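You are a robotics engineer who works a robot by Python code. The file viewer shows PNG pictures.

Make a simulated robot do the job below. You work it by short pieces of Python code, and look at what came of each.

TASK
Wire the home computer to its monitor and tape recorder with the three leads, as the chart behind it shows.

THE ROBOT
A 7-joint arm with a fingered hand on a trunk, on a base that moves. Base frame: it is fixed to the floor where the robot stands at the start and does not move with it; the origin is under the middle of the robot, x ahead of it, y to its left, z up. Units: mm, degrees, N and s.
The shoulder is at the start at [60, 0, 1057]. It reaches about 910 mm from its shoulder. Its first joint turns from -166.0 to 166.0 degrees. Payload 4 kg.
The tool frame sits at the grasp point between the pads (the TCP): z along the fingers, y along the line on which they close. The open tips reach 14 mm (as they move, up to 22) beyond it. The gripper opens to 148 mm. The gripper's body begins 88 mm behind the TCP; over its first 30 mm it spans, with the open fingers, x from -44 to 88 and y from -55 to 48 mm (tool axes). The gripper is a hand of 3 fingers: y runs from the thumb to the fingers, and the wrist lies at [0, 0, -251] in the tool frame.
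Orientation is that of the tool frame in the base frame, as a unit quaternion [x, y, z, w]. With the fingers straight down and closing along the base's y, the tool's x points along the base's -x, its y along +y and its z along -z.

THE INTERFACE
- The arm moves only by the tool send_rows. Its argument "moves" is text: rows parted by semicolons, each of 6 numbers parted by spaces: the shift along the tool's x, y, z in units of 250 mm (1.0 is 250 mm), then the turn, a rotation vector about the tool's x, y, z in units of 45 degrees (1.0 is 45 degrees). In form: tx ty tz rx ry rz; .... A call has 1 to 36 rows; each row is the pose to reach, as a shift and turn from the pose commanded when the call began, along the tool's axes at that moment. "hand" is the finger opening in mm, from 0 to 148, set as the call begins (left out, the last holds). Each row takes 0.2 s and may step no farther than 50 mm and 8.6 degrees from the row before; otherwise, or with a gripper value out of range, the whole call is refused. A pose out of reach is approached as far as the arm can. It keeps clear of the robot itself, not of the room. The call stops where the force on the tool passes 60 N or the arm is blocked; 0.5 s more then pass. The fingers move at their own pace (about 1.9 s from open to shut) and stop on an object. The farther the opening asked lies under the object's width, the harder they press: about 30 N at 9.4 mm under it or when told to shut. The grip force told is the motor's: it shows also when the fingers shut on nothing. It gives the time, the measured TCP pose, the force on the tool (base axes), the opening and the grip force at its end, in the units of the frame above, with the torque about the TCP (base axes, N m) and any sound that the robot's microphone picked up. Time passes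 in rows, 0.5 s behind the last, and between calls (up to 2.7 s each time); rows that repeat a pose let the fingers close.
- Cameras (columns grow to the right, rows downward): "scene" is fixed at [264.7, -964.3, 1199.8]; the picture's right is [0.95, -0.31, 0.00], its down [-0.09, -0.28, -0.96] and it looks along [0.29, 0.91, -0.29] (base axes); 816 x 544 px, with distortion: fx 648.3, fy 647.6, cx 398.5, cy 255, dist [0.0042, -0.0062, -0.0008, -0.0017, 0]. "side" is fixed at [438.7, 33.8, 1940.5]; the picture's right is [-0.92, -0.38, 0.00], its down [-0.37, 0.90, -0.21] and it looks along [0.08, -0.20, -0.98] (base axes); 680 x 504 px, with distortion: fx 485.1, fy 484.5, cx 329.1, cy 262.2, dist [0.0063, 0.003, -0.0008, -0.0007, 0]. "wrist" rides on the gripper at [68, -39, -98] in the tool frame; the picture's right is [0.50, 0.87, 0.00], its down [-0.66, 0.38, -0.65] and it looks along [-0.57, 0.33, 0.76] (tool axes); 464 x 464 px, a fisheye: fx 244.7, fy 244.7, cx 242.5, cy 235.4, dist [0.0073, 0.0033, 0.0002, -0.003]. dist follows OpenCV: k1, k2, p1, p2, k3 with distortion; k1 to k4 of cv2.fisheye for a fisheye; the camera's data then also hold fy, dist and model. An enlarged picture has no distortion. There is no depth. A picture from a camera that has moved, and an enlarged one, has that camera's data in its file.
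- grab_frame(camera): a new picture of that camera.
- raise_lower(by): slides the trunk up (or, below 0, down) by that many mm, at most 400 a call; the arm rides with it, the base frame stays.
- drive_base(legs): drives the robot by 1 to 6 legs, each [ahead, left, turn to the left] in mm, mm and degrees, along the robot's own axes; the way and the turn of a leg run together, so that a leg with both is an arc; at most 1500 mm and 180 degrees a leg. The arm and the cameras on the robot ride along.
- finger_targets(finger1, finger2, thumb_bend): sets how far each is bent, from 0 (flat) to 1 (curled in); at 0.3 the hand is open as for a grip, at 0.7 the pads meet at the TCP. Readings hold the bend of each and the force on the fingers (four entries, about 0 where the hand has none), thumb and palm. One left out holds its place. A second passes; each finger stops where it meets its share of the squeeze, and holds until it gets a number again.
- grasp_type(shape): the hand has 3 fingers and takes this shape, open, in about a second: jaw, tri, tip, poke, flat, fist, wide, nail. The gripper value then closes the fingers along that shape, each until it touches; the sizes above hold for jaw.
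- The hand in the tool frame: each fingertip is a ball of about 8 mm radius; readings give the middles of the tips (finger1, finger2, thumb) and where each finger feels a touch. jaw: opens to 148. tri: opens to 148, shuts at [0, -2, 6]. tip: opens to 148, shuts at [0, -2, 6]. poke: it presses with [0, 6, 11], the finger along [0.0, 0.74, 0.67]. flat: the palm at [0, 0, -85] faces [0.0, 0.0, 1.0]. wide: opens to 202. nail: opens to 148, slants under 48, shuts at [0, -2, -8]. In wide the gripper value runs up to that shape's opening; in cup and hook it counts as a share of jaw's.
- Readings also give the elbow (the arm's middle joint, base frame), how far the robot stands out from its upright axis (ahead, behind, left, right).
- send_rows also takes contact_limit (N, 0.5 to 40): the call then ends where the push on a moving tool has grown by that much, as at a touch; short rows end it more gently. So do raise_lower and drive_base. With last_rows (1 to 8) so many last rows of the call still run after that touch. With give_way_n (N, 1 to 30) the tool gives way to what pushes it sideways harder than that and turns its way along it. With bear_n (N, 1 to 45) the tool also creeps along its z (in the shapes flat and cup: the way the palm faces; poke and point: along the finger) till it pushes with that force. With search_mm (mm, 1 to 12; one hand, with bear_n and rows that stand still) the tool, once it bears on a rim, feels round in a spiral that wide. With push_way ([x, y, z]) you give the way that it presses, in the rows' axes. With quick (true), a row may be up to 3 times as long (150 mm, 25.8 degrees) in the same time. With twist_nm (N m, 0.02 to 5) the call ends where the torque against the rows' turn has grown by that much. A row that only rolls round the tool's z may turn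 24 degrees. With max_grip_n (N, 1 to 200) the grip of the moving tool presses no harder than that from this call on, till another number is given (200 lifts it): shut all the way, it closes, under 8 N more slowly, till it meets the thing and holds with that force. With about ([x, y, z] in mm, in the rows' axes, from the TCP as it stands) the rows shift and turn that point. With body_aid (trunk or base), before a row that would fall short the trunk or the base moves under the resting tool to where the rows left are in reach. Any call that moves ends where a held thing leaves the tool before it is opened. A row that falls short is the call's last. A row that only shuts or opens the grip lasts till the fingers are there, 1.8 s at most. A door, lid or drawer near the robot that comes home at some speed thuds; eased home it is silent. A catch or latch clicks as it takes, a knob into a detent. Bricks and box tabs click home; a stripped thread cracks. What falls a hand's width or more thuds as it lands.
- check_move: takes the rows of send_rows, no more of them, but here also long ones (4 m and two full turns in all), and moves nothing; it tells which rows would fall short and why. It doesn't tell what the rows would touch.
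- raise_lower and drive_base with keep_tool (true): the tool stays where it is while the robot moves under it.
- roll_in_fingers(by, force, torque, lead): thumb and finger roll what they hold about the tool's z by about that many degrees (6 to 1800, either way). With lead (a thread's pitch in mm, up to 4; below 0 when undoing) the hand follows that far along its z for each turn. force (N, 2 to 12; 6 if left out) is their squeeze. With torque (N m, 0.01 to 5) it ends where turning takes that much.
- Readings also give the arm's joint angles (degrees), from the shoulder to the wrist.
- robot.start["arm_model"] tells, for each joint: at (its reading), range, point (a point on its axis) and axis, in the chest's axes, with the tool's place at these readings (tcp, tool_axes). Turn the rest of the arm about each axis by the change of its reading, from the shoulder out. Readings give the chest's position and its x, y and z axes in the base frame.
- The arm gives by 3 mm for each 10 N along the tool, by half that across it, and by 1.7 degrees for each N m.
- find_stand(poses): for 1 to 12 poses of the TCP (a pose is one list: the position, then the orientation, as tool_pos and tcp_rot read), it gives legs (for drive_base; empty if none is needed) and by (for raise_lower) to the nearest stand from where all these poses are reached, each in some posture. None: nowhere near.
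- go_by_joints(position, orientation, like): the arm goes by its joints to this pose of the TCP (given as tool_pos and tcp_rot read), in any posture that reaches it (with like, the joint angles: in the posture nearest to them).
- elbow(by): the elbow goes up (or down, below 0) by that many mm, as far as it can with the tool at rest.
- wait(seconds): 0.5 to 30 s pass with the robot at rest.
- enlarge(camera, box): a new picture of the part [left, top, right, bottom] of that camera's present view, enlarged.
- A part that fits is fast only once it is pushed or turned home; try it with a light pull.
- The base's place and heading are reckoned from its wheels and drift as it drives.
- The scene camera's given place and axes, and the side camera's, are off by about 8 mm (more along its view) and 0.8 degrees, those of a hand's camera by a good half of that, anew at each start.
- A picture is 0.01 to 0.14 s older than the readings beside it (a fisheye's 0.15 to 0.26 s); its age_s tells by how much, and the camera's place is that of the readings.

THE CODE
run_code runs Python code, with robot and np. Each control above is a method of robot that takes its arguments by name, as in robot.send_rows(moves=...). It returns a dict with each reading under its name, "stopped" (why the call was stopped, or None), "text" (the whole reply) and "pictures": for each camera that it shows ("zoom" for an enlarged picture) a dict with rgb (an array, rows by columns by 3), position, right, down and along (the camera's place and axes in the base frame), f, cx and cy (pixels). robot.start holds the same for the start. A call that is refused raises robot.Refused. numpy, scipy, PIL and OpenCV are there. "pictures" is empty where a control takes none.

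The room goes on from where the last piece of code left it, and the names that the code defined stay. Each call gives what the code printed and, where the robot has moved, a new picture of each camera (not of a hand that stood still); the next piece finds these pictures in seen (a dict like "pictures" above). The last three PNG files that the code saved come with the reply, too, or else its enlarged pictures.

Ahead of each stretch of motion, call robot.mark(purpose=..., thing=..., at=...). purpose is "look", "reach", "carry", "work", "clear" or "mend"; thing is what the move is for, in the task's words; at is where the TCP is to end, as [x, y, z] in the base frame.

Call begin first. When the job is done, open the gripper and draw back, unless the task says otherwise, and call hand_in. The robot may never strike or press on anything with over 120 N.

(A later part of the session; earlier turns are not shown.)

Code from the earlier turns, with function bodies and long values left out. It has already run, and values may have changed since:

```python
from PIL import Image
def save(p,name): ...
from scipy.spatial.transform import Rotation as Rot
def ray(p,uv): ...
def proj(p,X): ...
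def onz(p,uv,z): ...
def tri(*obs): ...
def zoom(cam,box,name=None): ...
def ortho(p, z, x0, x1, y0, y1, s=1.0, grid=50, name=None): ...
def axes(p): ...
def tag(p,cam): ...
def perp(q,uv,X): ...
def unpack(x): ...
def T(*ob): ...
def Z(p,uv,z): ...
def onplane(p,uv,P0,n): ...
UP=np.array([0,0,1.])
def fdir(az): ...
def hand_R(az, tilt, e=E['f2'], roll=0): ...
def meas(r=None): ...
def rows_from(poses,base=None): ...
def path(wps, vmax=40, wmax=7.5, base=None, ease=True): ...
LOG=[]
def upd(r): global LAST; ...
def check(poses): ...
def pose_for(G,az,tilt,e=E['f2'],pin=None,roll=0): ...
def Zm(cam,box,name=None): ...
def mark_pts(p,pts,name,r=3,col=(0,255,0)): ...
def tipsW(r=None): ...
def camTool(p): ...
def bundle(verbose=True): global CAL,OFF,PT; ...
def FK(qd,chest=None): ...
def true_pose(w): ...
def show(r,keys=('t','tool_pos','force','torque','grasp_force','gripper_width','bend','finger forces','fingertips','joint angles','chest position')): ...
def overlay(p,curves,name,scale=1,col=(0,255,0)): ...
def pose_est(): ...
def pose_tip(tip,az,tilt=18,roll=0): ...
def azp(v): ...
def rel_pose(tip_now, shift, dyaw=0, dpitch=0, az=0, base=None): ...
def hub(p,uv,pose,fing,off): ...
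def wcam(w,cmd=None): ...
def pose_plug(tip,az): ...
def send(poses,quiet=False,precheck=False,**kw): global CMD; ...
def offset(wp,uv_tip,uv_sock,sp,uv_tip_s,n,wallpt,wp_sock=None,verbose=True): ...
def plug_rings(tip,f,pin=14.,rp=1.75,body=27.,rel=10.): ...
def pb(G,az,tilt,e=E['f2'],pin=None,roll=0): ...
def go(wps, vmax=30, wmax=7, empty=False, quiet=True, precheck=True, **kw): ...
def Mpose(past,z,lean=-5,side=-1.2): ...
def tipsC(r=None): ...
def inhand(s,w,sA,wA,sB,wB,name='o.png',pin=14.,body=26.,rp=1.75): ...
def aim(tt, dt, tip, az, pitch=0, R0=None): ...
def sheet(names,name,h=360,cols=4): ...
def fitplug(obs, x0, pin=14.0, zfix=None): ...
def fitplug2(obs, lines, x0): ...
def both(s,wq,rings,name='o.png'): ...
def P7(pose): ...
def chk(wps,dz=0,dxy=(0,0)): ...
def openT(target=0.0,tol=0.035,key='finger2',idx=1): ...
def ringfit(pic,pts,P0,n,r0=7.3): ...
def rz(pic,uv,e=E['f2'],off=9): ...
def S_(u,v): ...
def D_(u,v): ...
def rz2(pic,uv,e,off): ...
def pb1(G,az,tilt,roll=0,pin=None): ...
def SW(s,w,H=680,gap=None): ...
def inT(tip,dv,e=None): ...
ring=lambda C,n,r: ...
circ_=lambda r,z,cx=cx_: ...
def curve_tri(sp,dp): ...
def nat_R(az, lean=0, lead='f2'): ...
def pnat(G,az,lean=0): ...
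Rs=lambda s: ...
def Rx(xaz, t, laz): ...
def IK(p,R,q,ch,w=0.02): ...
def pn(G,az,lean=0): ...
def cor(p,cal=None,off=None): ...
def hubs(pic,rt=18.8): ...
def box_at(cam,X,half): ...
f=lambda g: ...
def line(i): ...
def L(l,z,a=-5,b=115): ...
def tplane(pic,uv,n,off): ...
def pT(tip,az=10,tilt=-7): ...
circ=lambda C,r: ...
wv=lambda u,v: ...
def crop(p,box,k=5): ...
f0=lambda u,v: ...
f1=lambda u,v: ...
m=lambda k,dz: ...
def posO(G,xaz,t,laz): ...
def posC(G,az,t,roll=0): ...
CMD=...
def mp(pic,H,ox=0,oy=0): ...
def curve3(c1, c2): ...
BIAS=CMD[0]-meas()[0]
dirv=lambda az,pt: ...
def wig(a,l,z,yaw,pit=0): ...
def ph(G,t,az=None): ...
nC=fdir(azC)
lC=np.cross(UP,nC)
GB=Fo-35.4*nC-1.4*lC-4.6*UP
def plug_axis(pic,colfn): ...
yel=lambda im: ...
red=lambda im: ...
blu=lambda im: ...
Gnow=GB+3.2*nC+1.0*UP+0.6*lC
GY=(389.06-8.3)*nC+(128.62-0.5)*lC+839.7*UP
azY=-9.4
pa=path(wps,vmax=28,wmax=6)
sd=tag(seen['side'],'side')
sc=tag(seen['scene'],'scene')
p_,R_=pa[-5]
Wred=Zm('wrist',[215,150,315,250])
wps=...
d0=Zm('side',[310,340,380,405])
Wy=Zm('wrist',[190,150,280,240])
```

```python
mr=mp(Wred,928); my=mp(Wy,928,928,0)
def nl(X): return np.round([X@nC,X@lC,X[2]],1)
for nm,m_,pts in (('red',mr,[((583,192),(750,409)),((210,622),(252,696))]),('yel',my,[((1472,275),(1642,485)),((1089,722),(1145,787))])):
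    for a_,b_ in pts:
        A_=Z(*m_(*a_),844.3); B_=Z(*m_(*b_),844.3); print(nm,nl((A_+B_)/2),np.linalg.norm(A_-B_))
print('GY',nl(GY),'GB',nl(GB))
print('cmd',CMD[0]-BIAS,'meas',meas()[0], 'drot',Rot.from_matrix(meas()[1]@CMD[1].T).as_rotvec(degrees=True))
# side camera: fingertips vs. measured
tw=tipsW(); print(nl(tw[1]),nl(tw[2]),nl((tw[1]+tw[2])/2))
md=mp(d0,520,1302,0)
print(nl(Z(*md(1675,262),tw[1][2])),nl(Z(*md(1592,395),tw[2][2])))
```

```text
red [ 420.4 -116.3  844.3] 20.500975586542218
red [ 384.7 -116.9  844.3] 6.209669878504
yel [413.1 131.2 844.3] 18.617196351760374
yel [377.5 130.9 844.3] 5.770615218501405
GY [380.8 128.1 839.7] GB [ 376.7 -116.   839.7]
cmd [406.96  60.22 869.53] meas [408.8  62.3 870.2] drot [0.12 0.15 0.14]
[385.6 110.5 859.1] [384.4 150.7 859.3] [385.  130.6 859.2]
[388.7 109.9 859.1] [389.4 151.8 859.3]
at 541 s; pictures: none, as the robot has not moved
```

```python
s1=Zm('scene',[272,245,316,289]); d1=Zm('side',[326,356,366,396])
def ball(c,pic,rad=8.3):
    q=cor(pic); d=c-q['position']; d/=np.linalg.norm(d); a_=np.cross(d,[0.3,0.5,0.8]); a_/=np.linalg.norm(a_); b_=np.cross(d,a_)
    t=np.linspace(0,2*np.pi,40); return c+rad*(np.outer(np.cos(t),a_)+np.outer(np.sin(t),b_))
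tw=tipsW()
def plugbox(n0,n1,l,z,pic):
    q=cor(pic); c=n0*nC+l*lC+z*UP; d=c-q['position']; s=np.cross(d,nC); s/=np.linalg.norm(s)
    A_=n0*nC+l*lC+z*UP; B_=n1*nC+l*lC+z*UP
    return np.array([A_+5.8*s,B_+5.8*s,B_-5.8*s,A_-5.8*s,A_+5.8*s])
ims=[]
for pic in (s1,d1):
    im=overlay(pic,[ball(t_,pic) for t_ in tw]+[plugbox(389.06,414.7,128.6,844.3,pic)],None,scale=1.5); ims.append(im)
W_=sum(i.width for i in ims); o=Image.new('RGB',(W_,max(i.height for i in ims))); x=0
for i in ims: o.paste(i,(x,0)); x+=i.width
o.save('o.png'); print(o.size,[i.size for i in ims])
```

```text
(2244, 813) [(1224, 813), (1020, 760)]
at 541 s; pictures: none, as the robot has not moved
```

View /workdir/runs/start0/o.png

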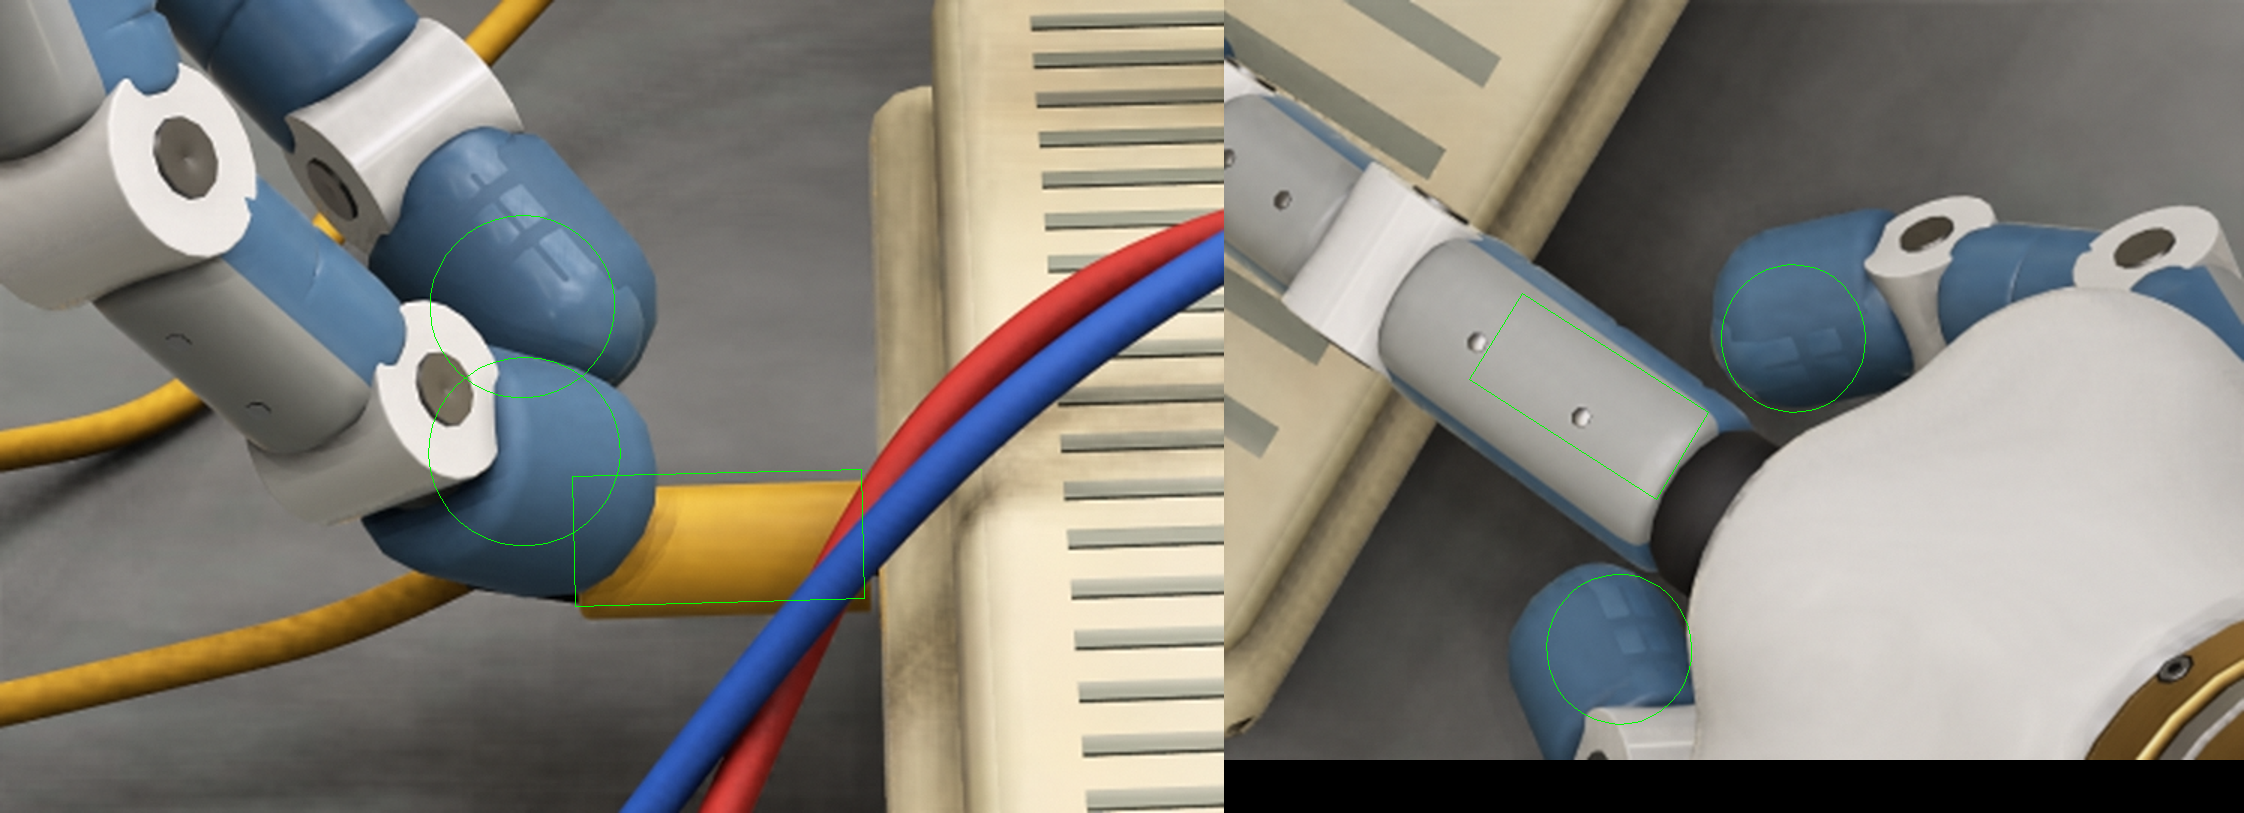

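```python
GY2=GY-2.3*lC-0.5*nC-1.2*UP
robot.mark(purpose="reach",thing="yellow plug in the computer's VIDEO socket",at=[float(x) for x in ph(GY2,23.4,azY)[0]-BIAS])
r=upd(robot.finger_targets(finger1=0.24)); line(len(LOG)-1)
rows=[ph(GY2+8.5*nC+15*UP+0.7*lC,29.4,azY),ph(GY2+8.0*nC+8.5*UP,29.0,azY),ph(GY2+5.5*nC+5*UP,27.2,azY),ph(GY2+2.5*nC+2.2*UP,25.2,azY),ph(GY2,23.4,azY)]
r=send(rows,quiet=True,contact_limit=18)
line(len(LOG)-1)
F=np.array(r['force']); print('nlz',F@nC,F@lC,F[2]); tw=tipsW(); print(nl((tw[1]+tw[2])/2))
w1=Zm('wrist',[140,130,320,290]); s1=Zm('scene',[272,250,316,294]); d1=Zm('side',[316,350,376,400])
sheet(['r4','w1','s1','d1'],'o.png',h=520,cols=2)
```

```text
315 541.5 p [408.8  62.4 869.9] az -126.0 tilt -14.2 F [0.5, 0.3, -0.7] b [0.24, 0.62, 0.61] ff [0.1, 0.0, 0.0, 0.1, 0.1, 0.1] tips [[486.2, 48.8, 910.2], [398.7, 43.9, 858.8], [404.3, 83.7, 859.0]] fingers  
316 543.2 p [400.4  61.  850. ] az -127.0 tilt -12.1 F [0.5, -1.2, 7.9] b [0.19, 0.62, 0.61] ff [8.1, 0.0, 0.1, 0.0, 0.0, 0.0] tips [[485.3, 46.7, 890.5], [389.4, 42.6, 839.6], [395.2, 82.4, 839.7]] fingers  
nlz 0.6956141200607067 -1.0982354009829445 7.9
[376.1 127.9 839.6]
at 543 s; pictures: scene, wrist, side, o.png
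```

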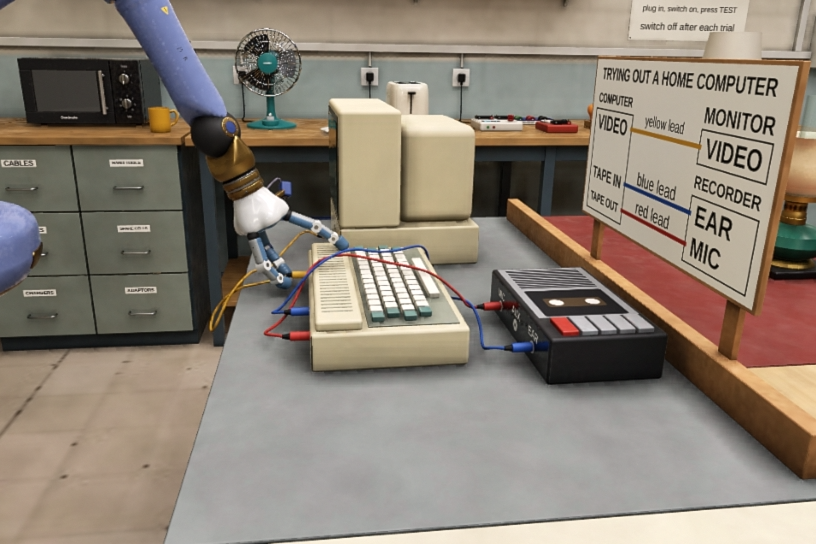

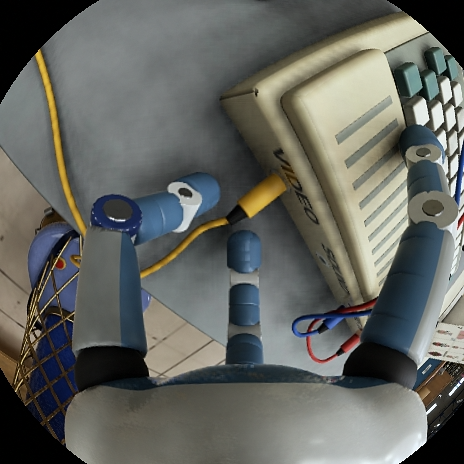

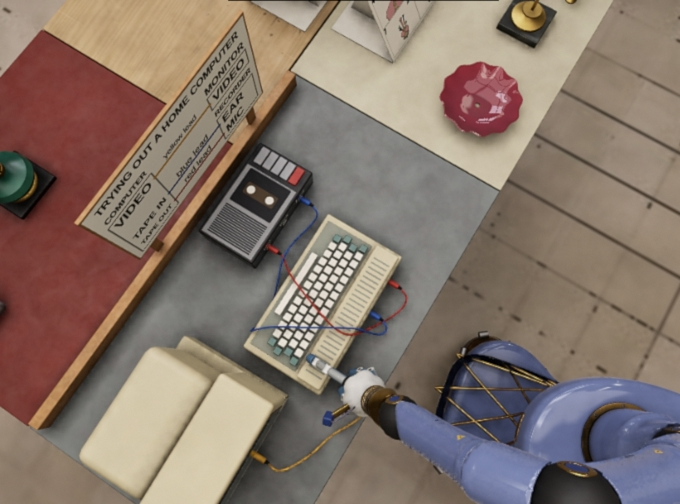

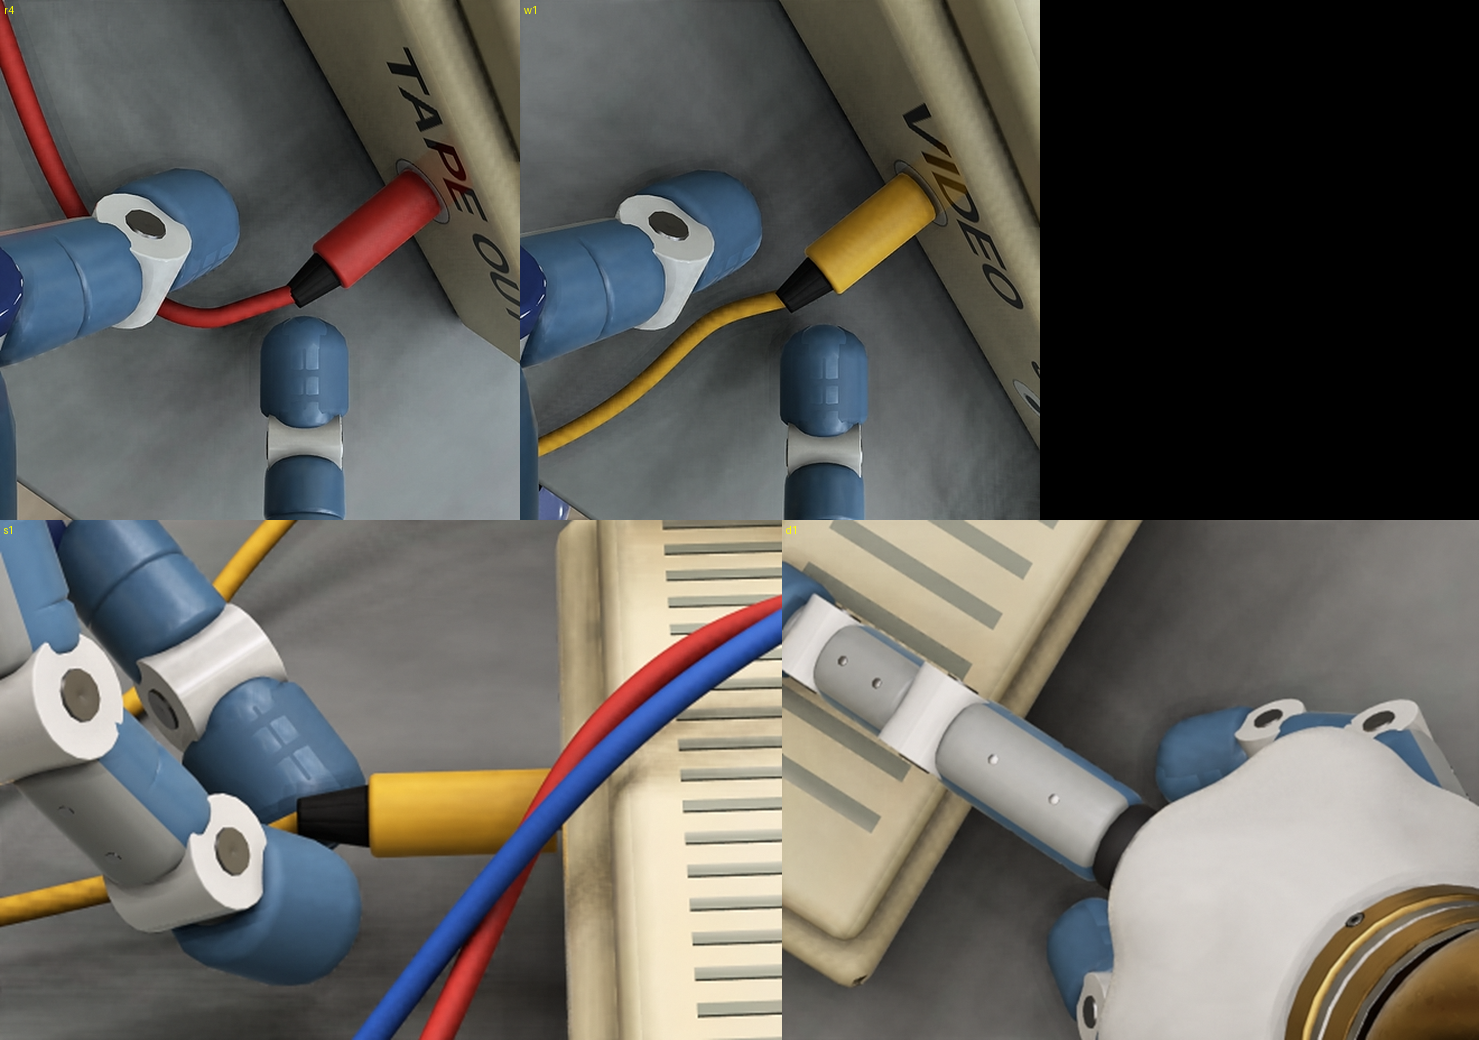

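```python
d2=Zm('side',[296,342,331,377]); s2=Zm('scene',[326,228,366,268]); w2=Zm('wrist',[375,100,455,180])
sheet(['d2','s2','w2'],'o.png',h=560,cols=3)
```

```text
at 543 s; pictures: none, as the robot has not moved
```

View /workdir/runs/start0/o.png

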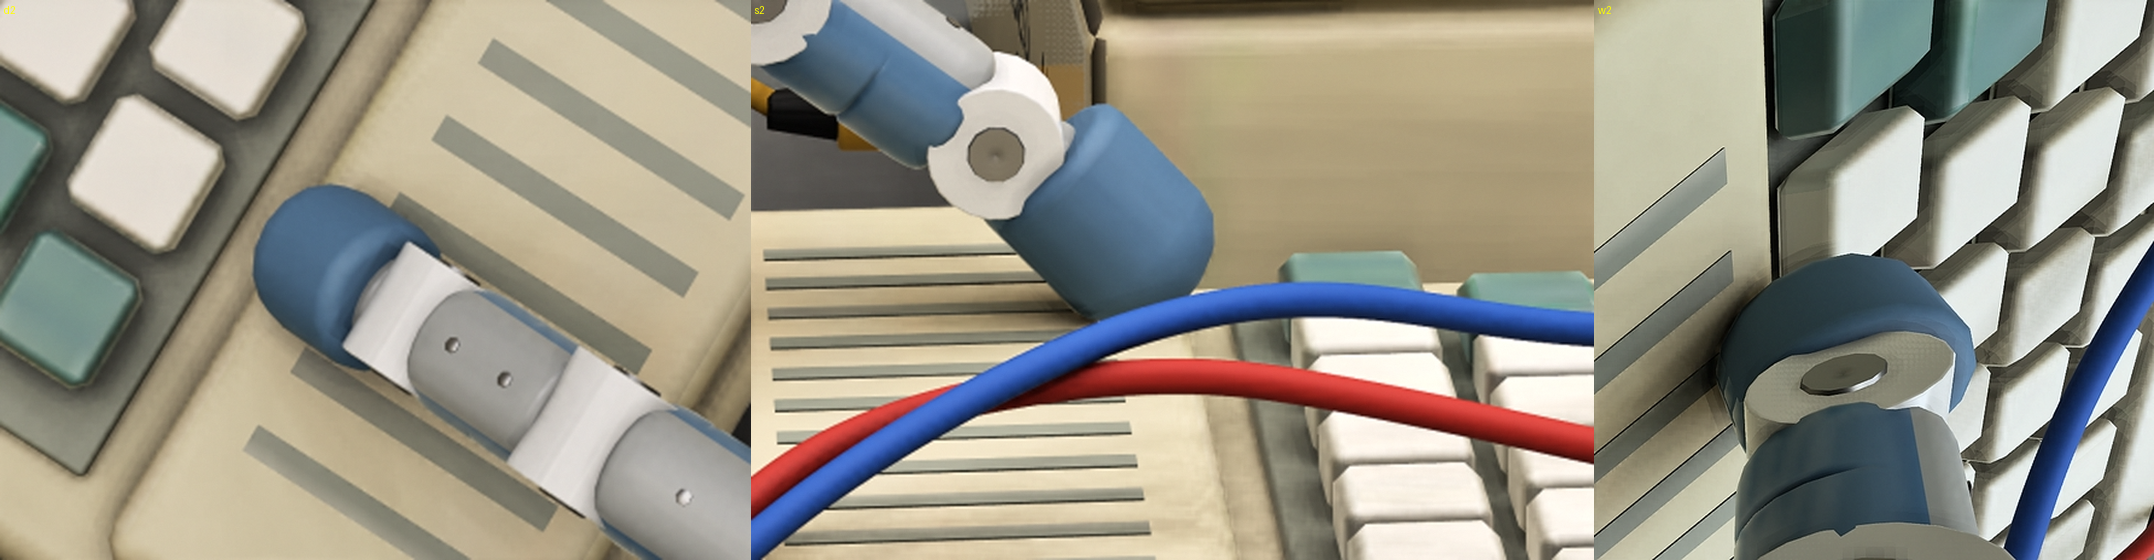

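```python
robot.mark(purpose="work",thing="yellow plug into the computer's VIDEO socket",at=[float(x) for x in ph(GY2+4*nC,25,azY)[0]-BIAS])
r=upd(robot.finger_targets(finger2=0.705,thumb_bend=0.70)); line(len(LOG)-1)
F=np.array(r['force']); print('nlz',F@nC,F@lC,F[2]); tw=tipsW(); print(nl((tw[1]+tw[2])/2),nl(tw[0]))
w1=Zm('wrist',[180,130,320,270]); s1=Zm('scene',[272,250,316,294]); d2=Zm('side',[296,342,331,377])
sheet(['w1','s1','d2'],'o.png',h=520,cols=3)
```

```text
317 544.5 p [399.2  61.7 848.6] az -127.1 tilt -12.0 F [-1.4, 0.6, 7.6] b [0.18, 0.68, 0.7] ff [7.7, 7.4, 0.1, 0.1, 9.5, 0.0] tips [[484.5, 46.5, 890.1], [395.8, 52.4, 839.3], [399.6, 68.4, 842.0]] fingers  
nlz -1.4812644401435897 0.35476141048047694 7.6
[381.7 126.8 840.6] [469.7 127.7 890.1]
at 545 s; pictures: scene, wrist, side, o.png
```

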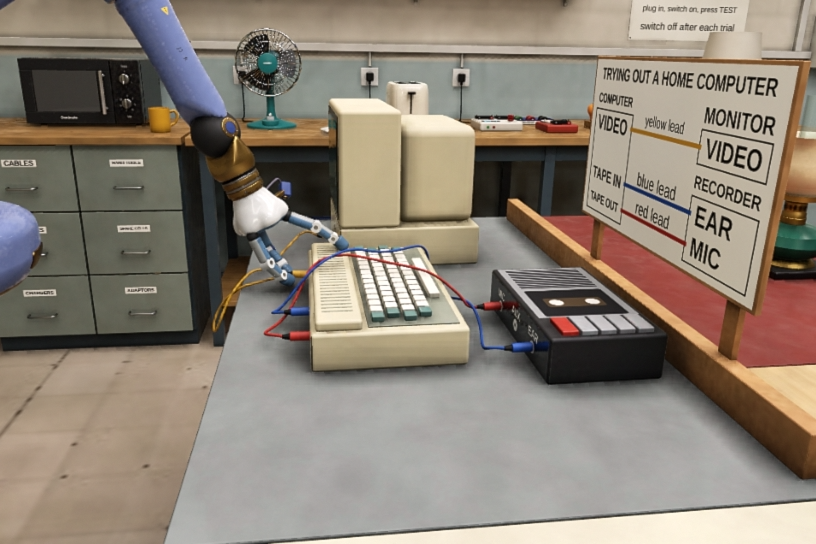

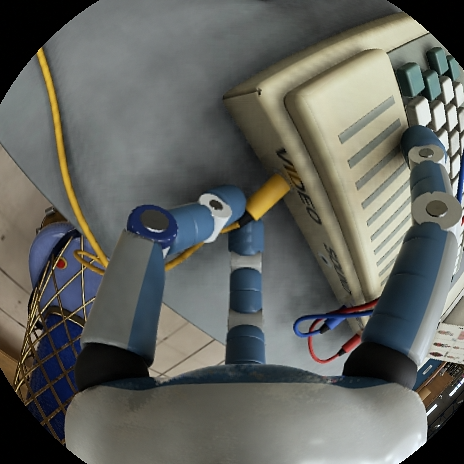

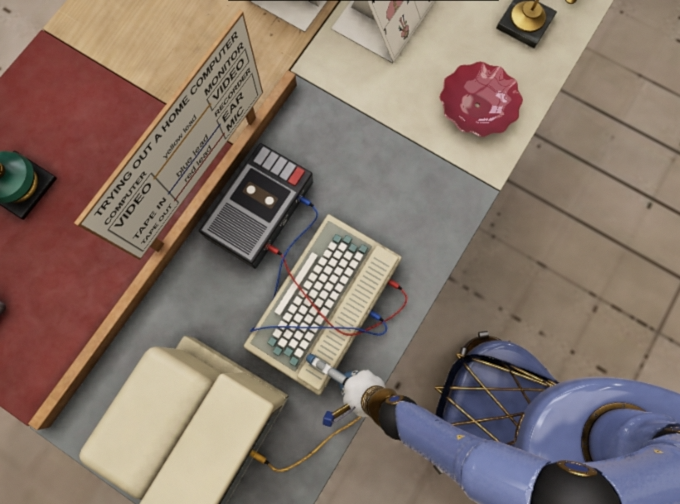

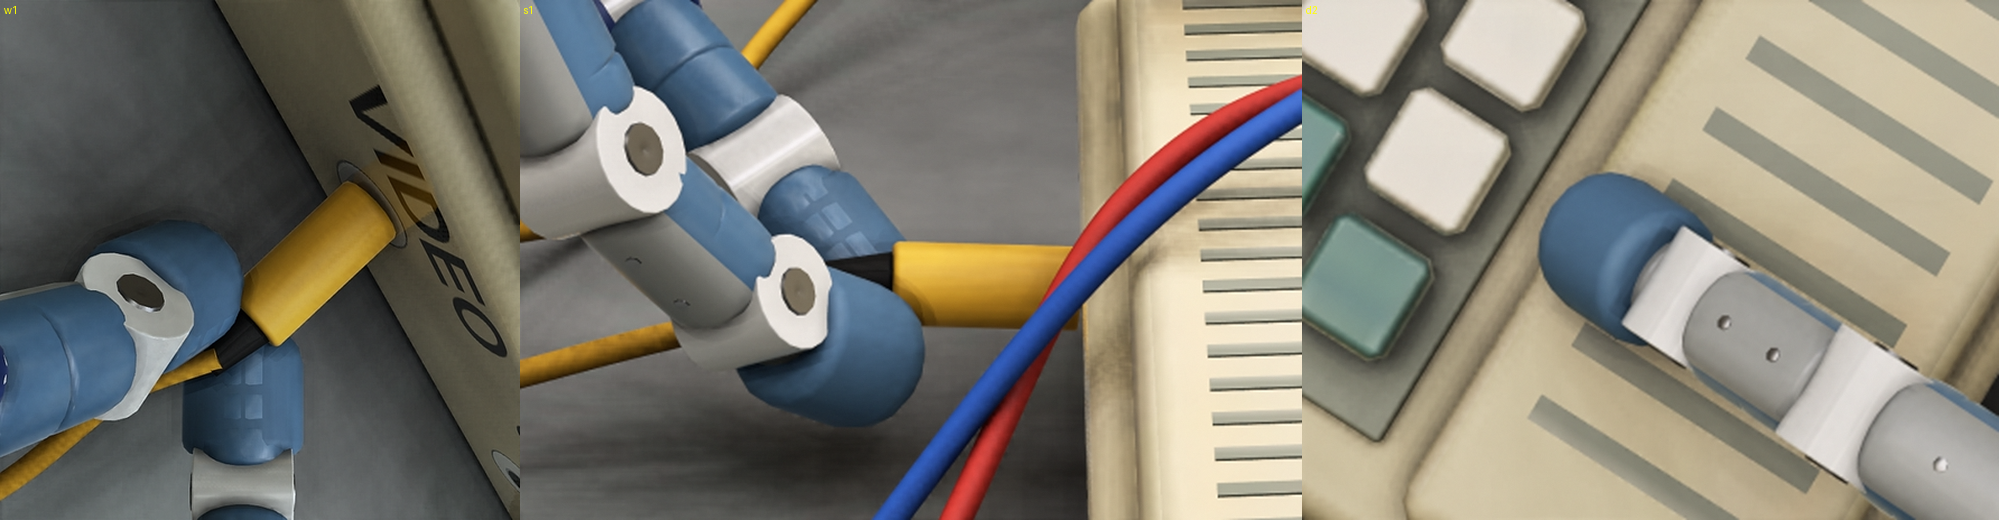

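```python
GY3=GY2+3.6*UP-1.5*nC+0.4*lC
robot.mark(purpose="mend",thing="grip on the yellow plug in VIDEO",at=[float(x) for x in ph(GY3,22.0,azY)[0]-BIAS])
r=upd(robot.finger_targets(finger2=0.64,thumb_bend=0.64)); line(len(LOG)-1)
r=send([ph(GY2+2*UP-0.8*nC+0.2*lC,22.7,azY),ph(GY3,22.0,azY)],quiet=True); line(len(LOG)-1)
F=np.array(r['force']); print('nlz',F@nC,F@lC,F[2]); tw=tipsW(); print(nl((tw[1]+tw[2])/2),nl(tw[0]))
w1=Zm('wrist',[180,130,320,270]); s1=Zm('scene',[272,250,316,294]); d2=Zm('side',[296,342,331,377])
sheet(['w1','s1','d2'],'o.png',h=520,cols=3)
```

```text
318 545.6 p [398.8  60.6 847.8] az -127.1 tilt -11.8 F [-1.5, 0.3, 3.7] b [0.15, 0.64, 0.64] ff [3.4, 0.0, 0.1, 0.1, 0.1, 0.0] tips [[486.6, 45.5, 892.3], [391.2, 46.0, 838.5], [395.5, 77.0, 839.1]] fingers  
319 546.5 p [398.1  61.5 850.3] az -127.2 tilt -10.9 F [-0.3, 0.5, 2.2] b [0.15, 0.65, 0.64] ff [2.7, 0.1, 0.0, 0.0, 0.0, 0.1] tips [[487.6, 47.1, 892.0], [391.8, 47.7, 841.0], [394.8, 76.8, 842.1]] fingers  
nlz -0.38018726872997266 0.44210591569853885 2.2
[377.1 127.8 841.5] [472.7 128.8 892. ]
at 546 s; pictures: scene, wrist, side, o.png
```

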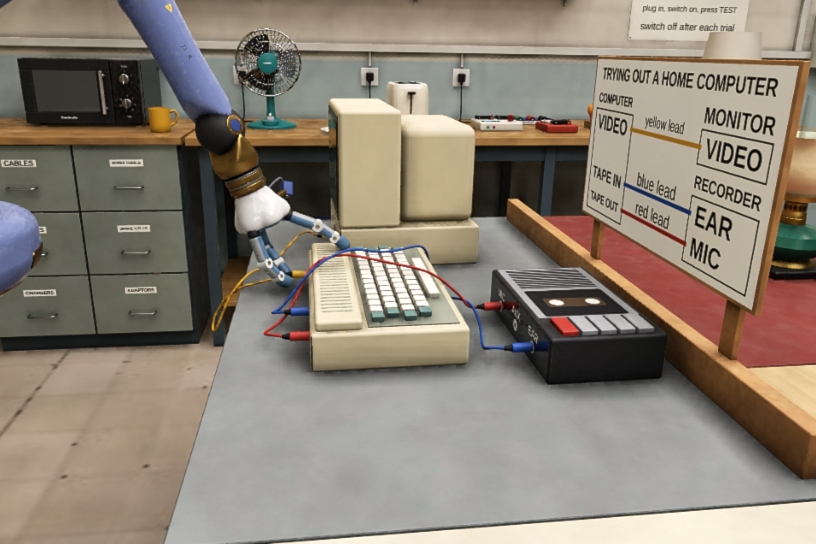

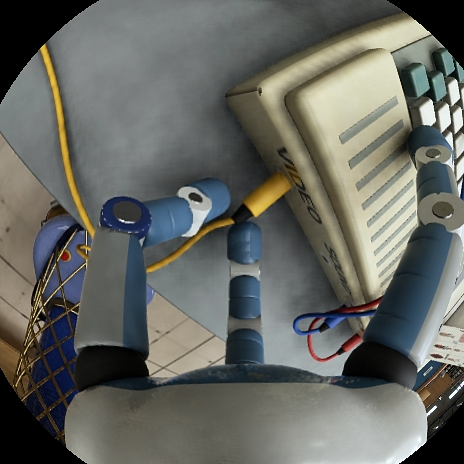

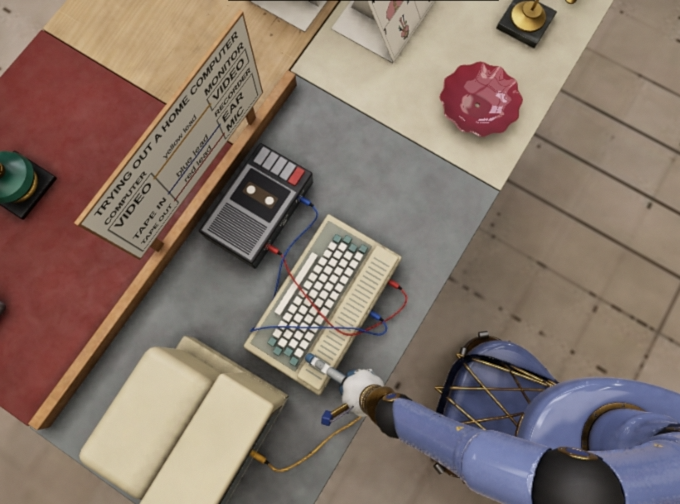

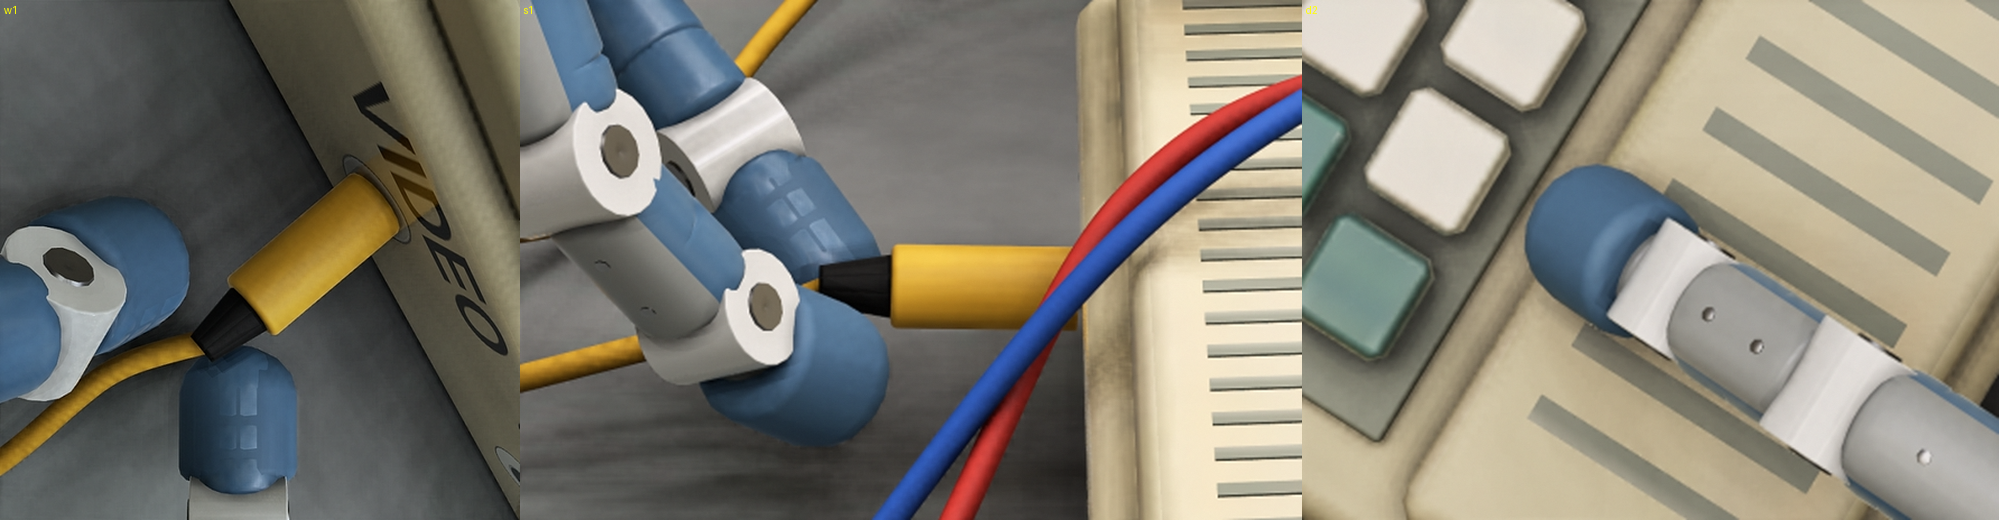

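```python
robot.mark(purpose="work",thing="yellow plug into the computer's VIDEO socket",at=[float(x) for x in ph(GY3+6*nC,24.5,azY)[0]-BIAS])
r=upd(robot.finger_targets(finger1=0.28,finger2=0.705,thumb_bend=0.70)); line(len(LOG)-1)
F=np.array(r['force']); print('nlz',F@nC,F@lC,F[2]); tw=tipsW(); print(nl((tw[1]+tw[2])/2),nl(tw[0]))
w1=Zm('wrist',[180,130,320,270]); s1=Zm('scene',[272,250,316,294]); d2=Zm('side',[296,342,331,377])
sheet(['w1','s1','d2'],'o.png',h=520,cols=3)
```

```text
320 547.6 p [398.3  60.6 850.5] az -127.5 tilt -11.2 F [-2.7, -0.1, 4.3] b [0.15, 0.68, 0.7] ff [6.1, 7.8, 0.1, 0.1, 8.1, 0.0] tips [[486.5, 44.5, 891.8], [395.4, 51.6, 842.5], [398.7, 67.6, 843.2]] fingers  
nlz -2.6442602585257737 -0.5548762791660965 4.3
[381.2 125.8 842.9] [471.9 126.1 891.8]
at 548 s; pictures: scene, wrist, side, o.png
```

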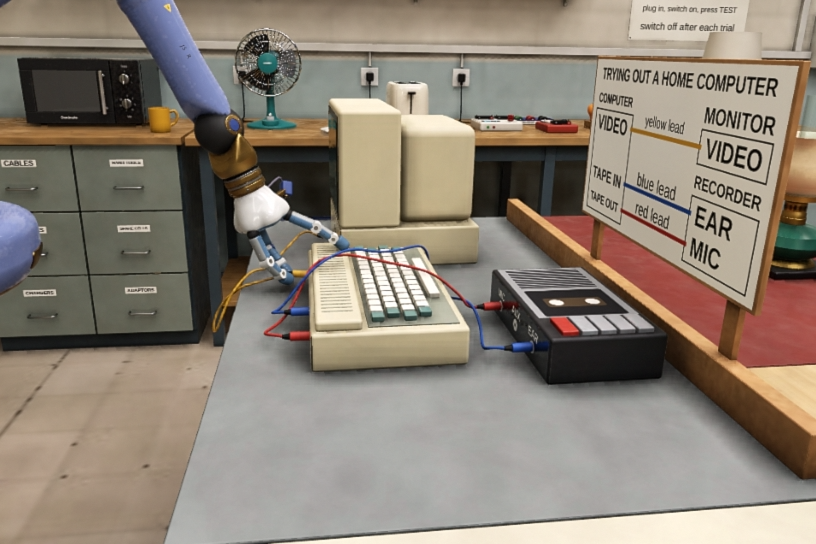

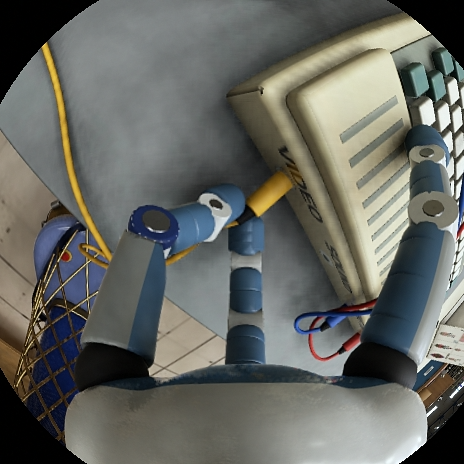

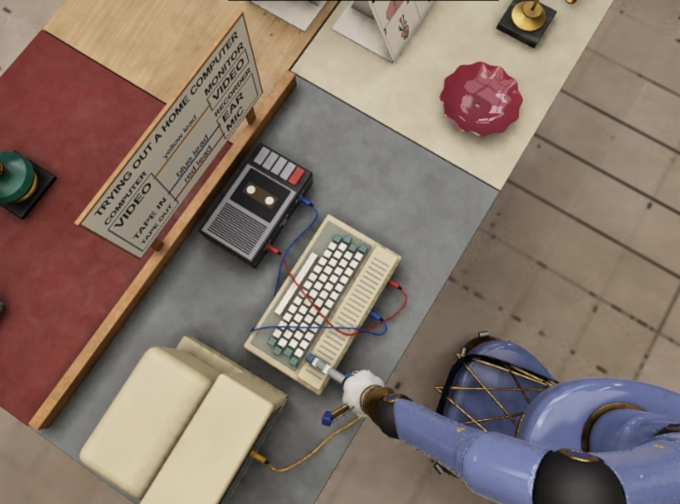

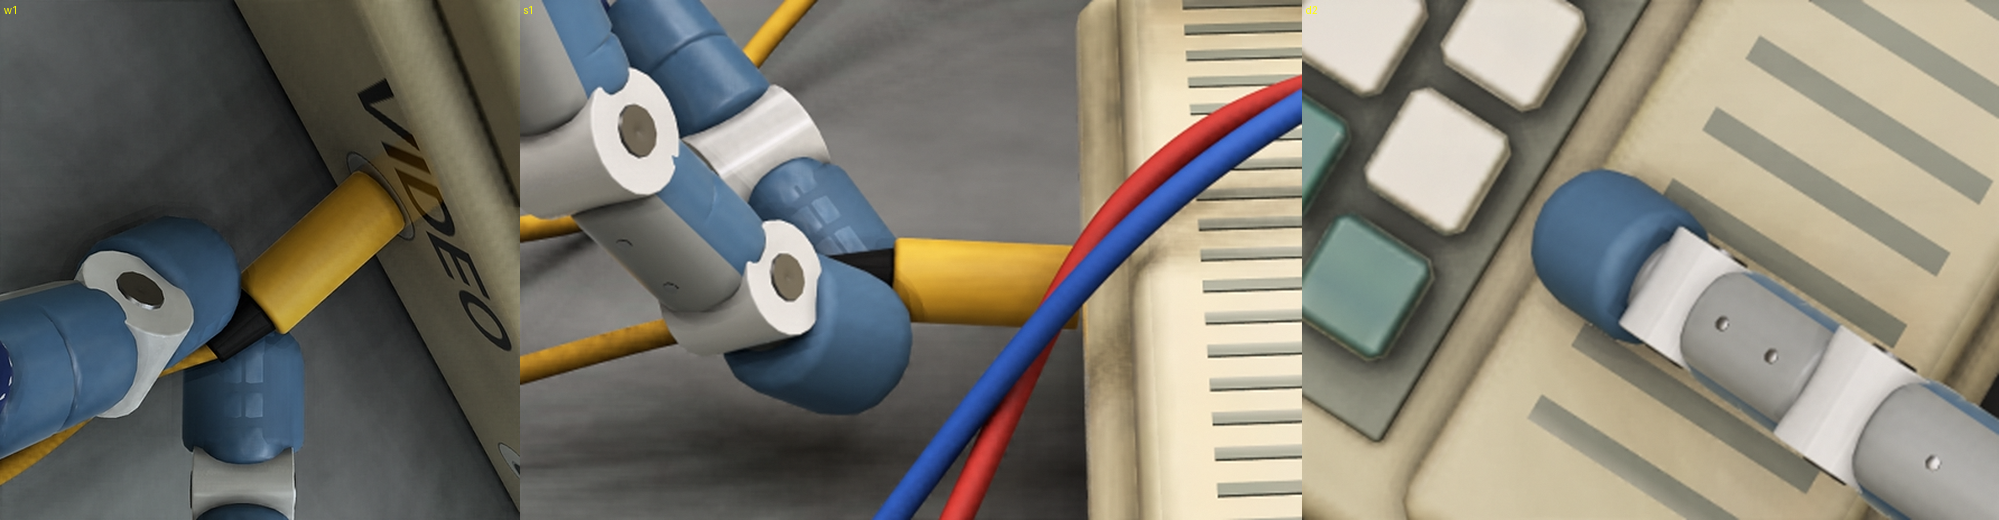

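```python
rows=[ph(GY3+a*nC+z*UP+l*lC,22.0+t,azY) for a,z,l,t in [(1.6,-0.3,0.0,0.6),(3.2,-0.5,0,1.2),(4.8,-0.5,0,1.8),(6.4,-0.5,0,2.4)]]
r=send(rows,quiet=True,contact_limit=12); line(len(LOG)-1)
F=np.array(r['force']); print('nlz',F@nC,F@lC,F[2]); tw=tipsW(); print(nl((tw[1]+tw[2])/2),nl(tw[0]))
w1=Zm('wrist',[180,130,320,270]); s1=Zm('scene',[272,250,316,294]); d2=Zm('side',[296,342,331,377])
sheet(['w1','s1','d2'],'o.png',h=520,cols=3)
```

```text
321 549.0 p [401.7  59.1 850.9] az -127.0 tilt -12.0 F [-4.9, 0.8, 2.8] b [0.17, 0.69, 0.7] ff [3.6, 4.1, 0.0, 0.0, 4.8, 0.0] tips [[488.4, 46.1, 891.8], [399.3, 51.8, 842.9], [401.7, 67.6, 843.9]] fingers  
nlz -4.9647184300553535 -0.03963471040285886 2.8
[384.7 126.5 843.4] [473.6 127.9 891.8]
at 549 s; pictures: scene, wrist, side, o.png
```

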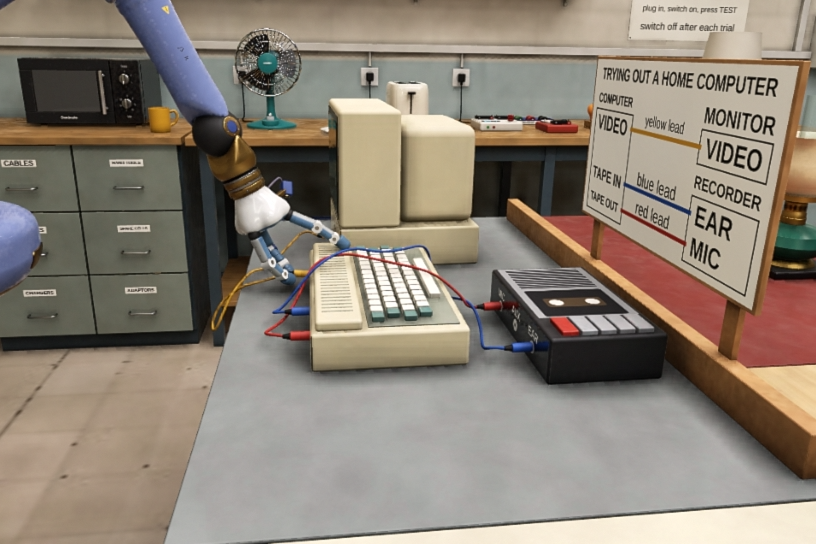

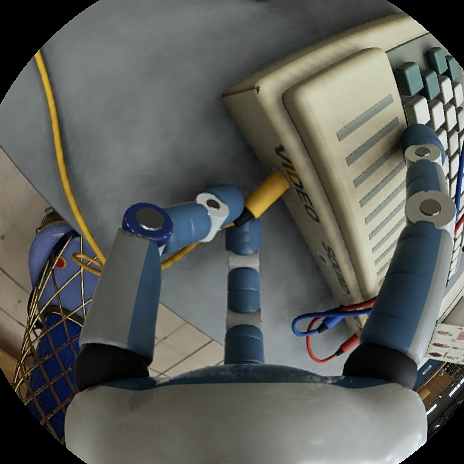

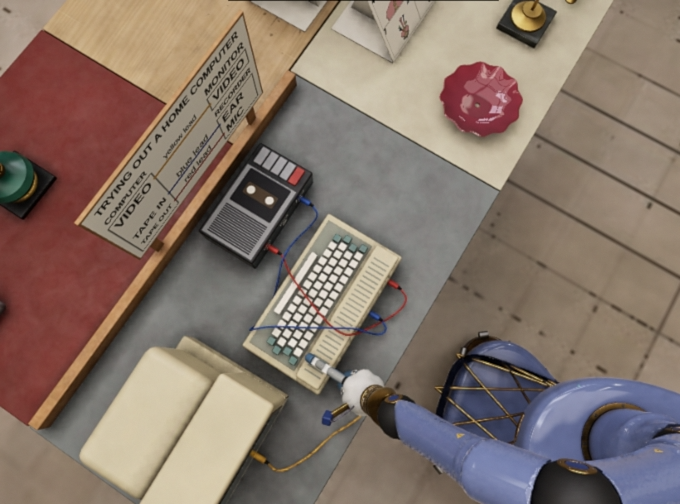

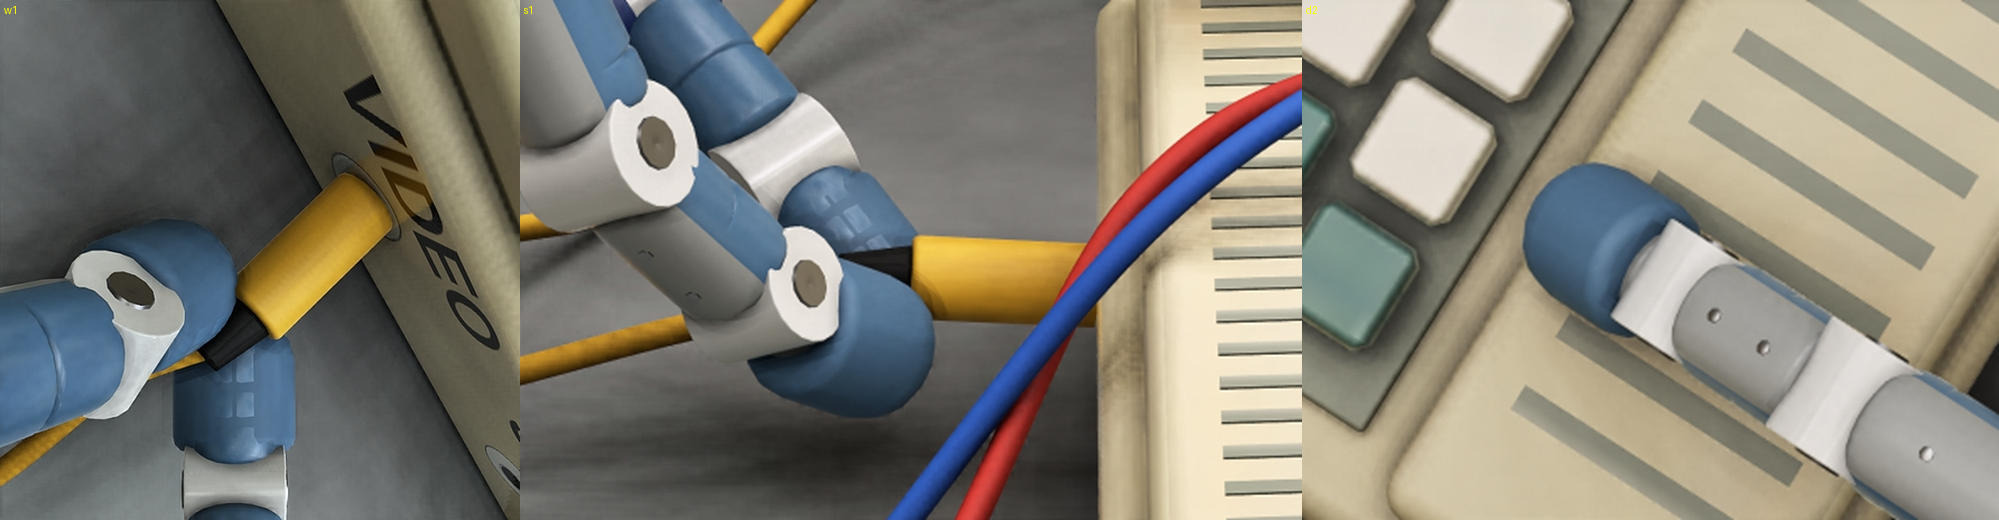

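```python
s3=Zm('scene',[294,262,318,286]); w3=Zm('wrist',[250,155,305,210])
sheet(['s3','w3'],'o.png',h=700,cols=2)
```

```text
at 549 s; pictures: o.png
```

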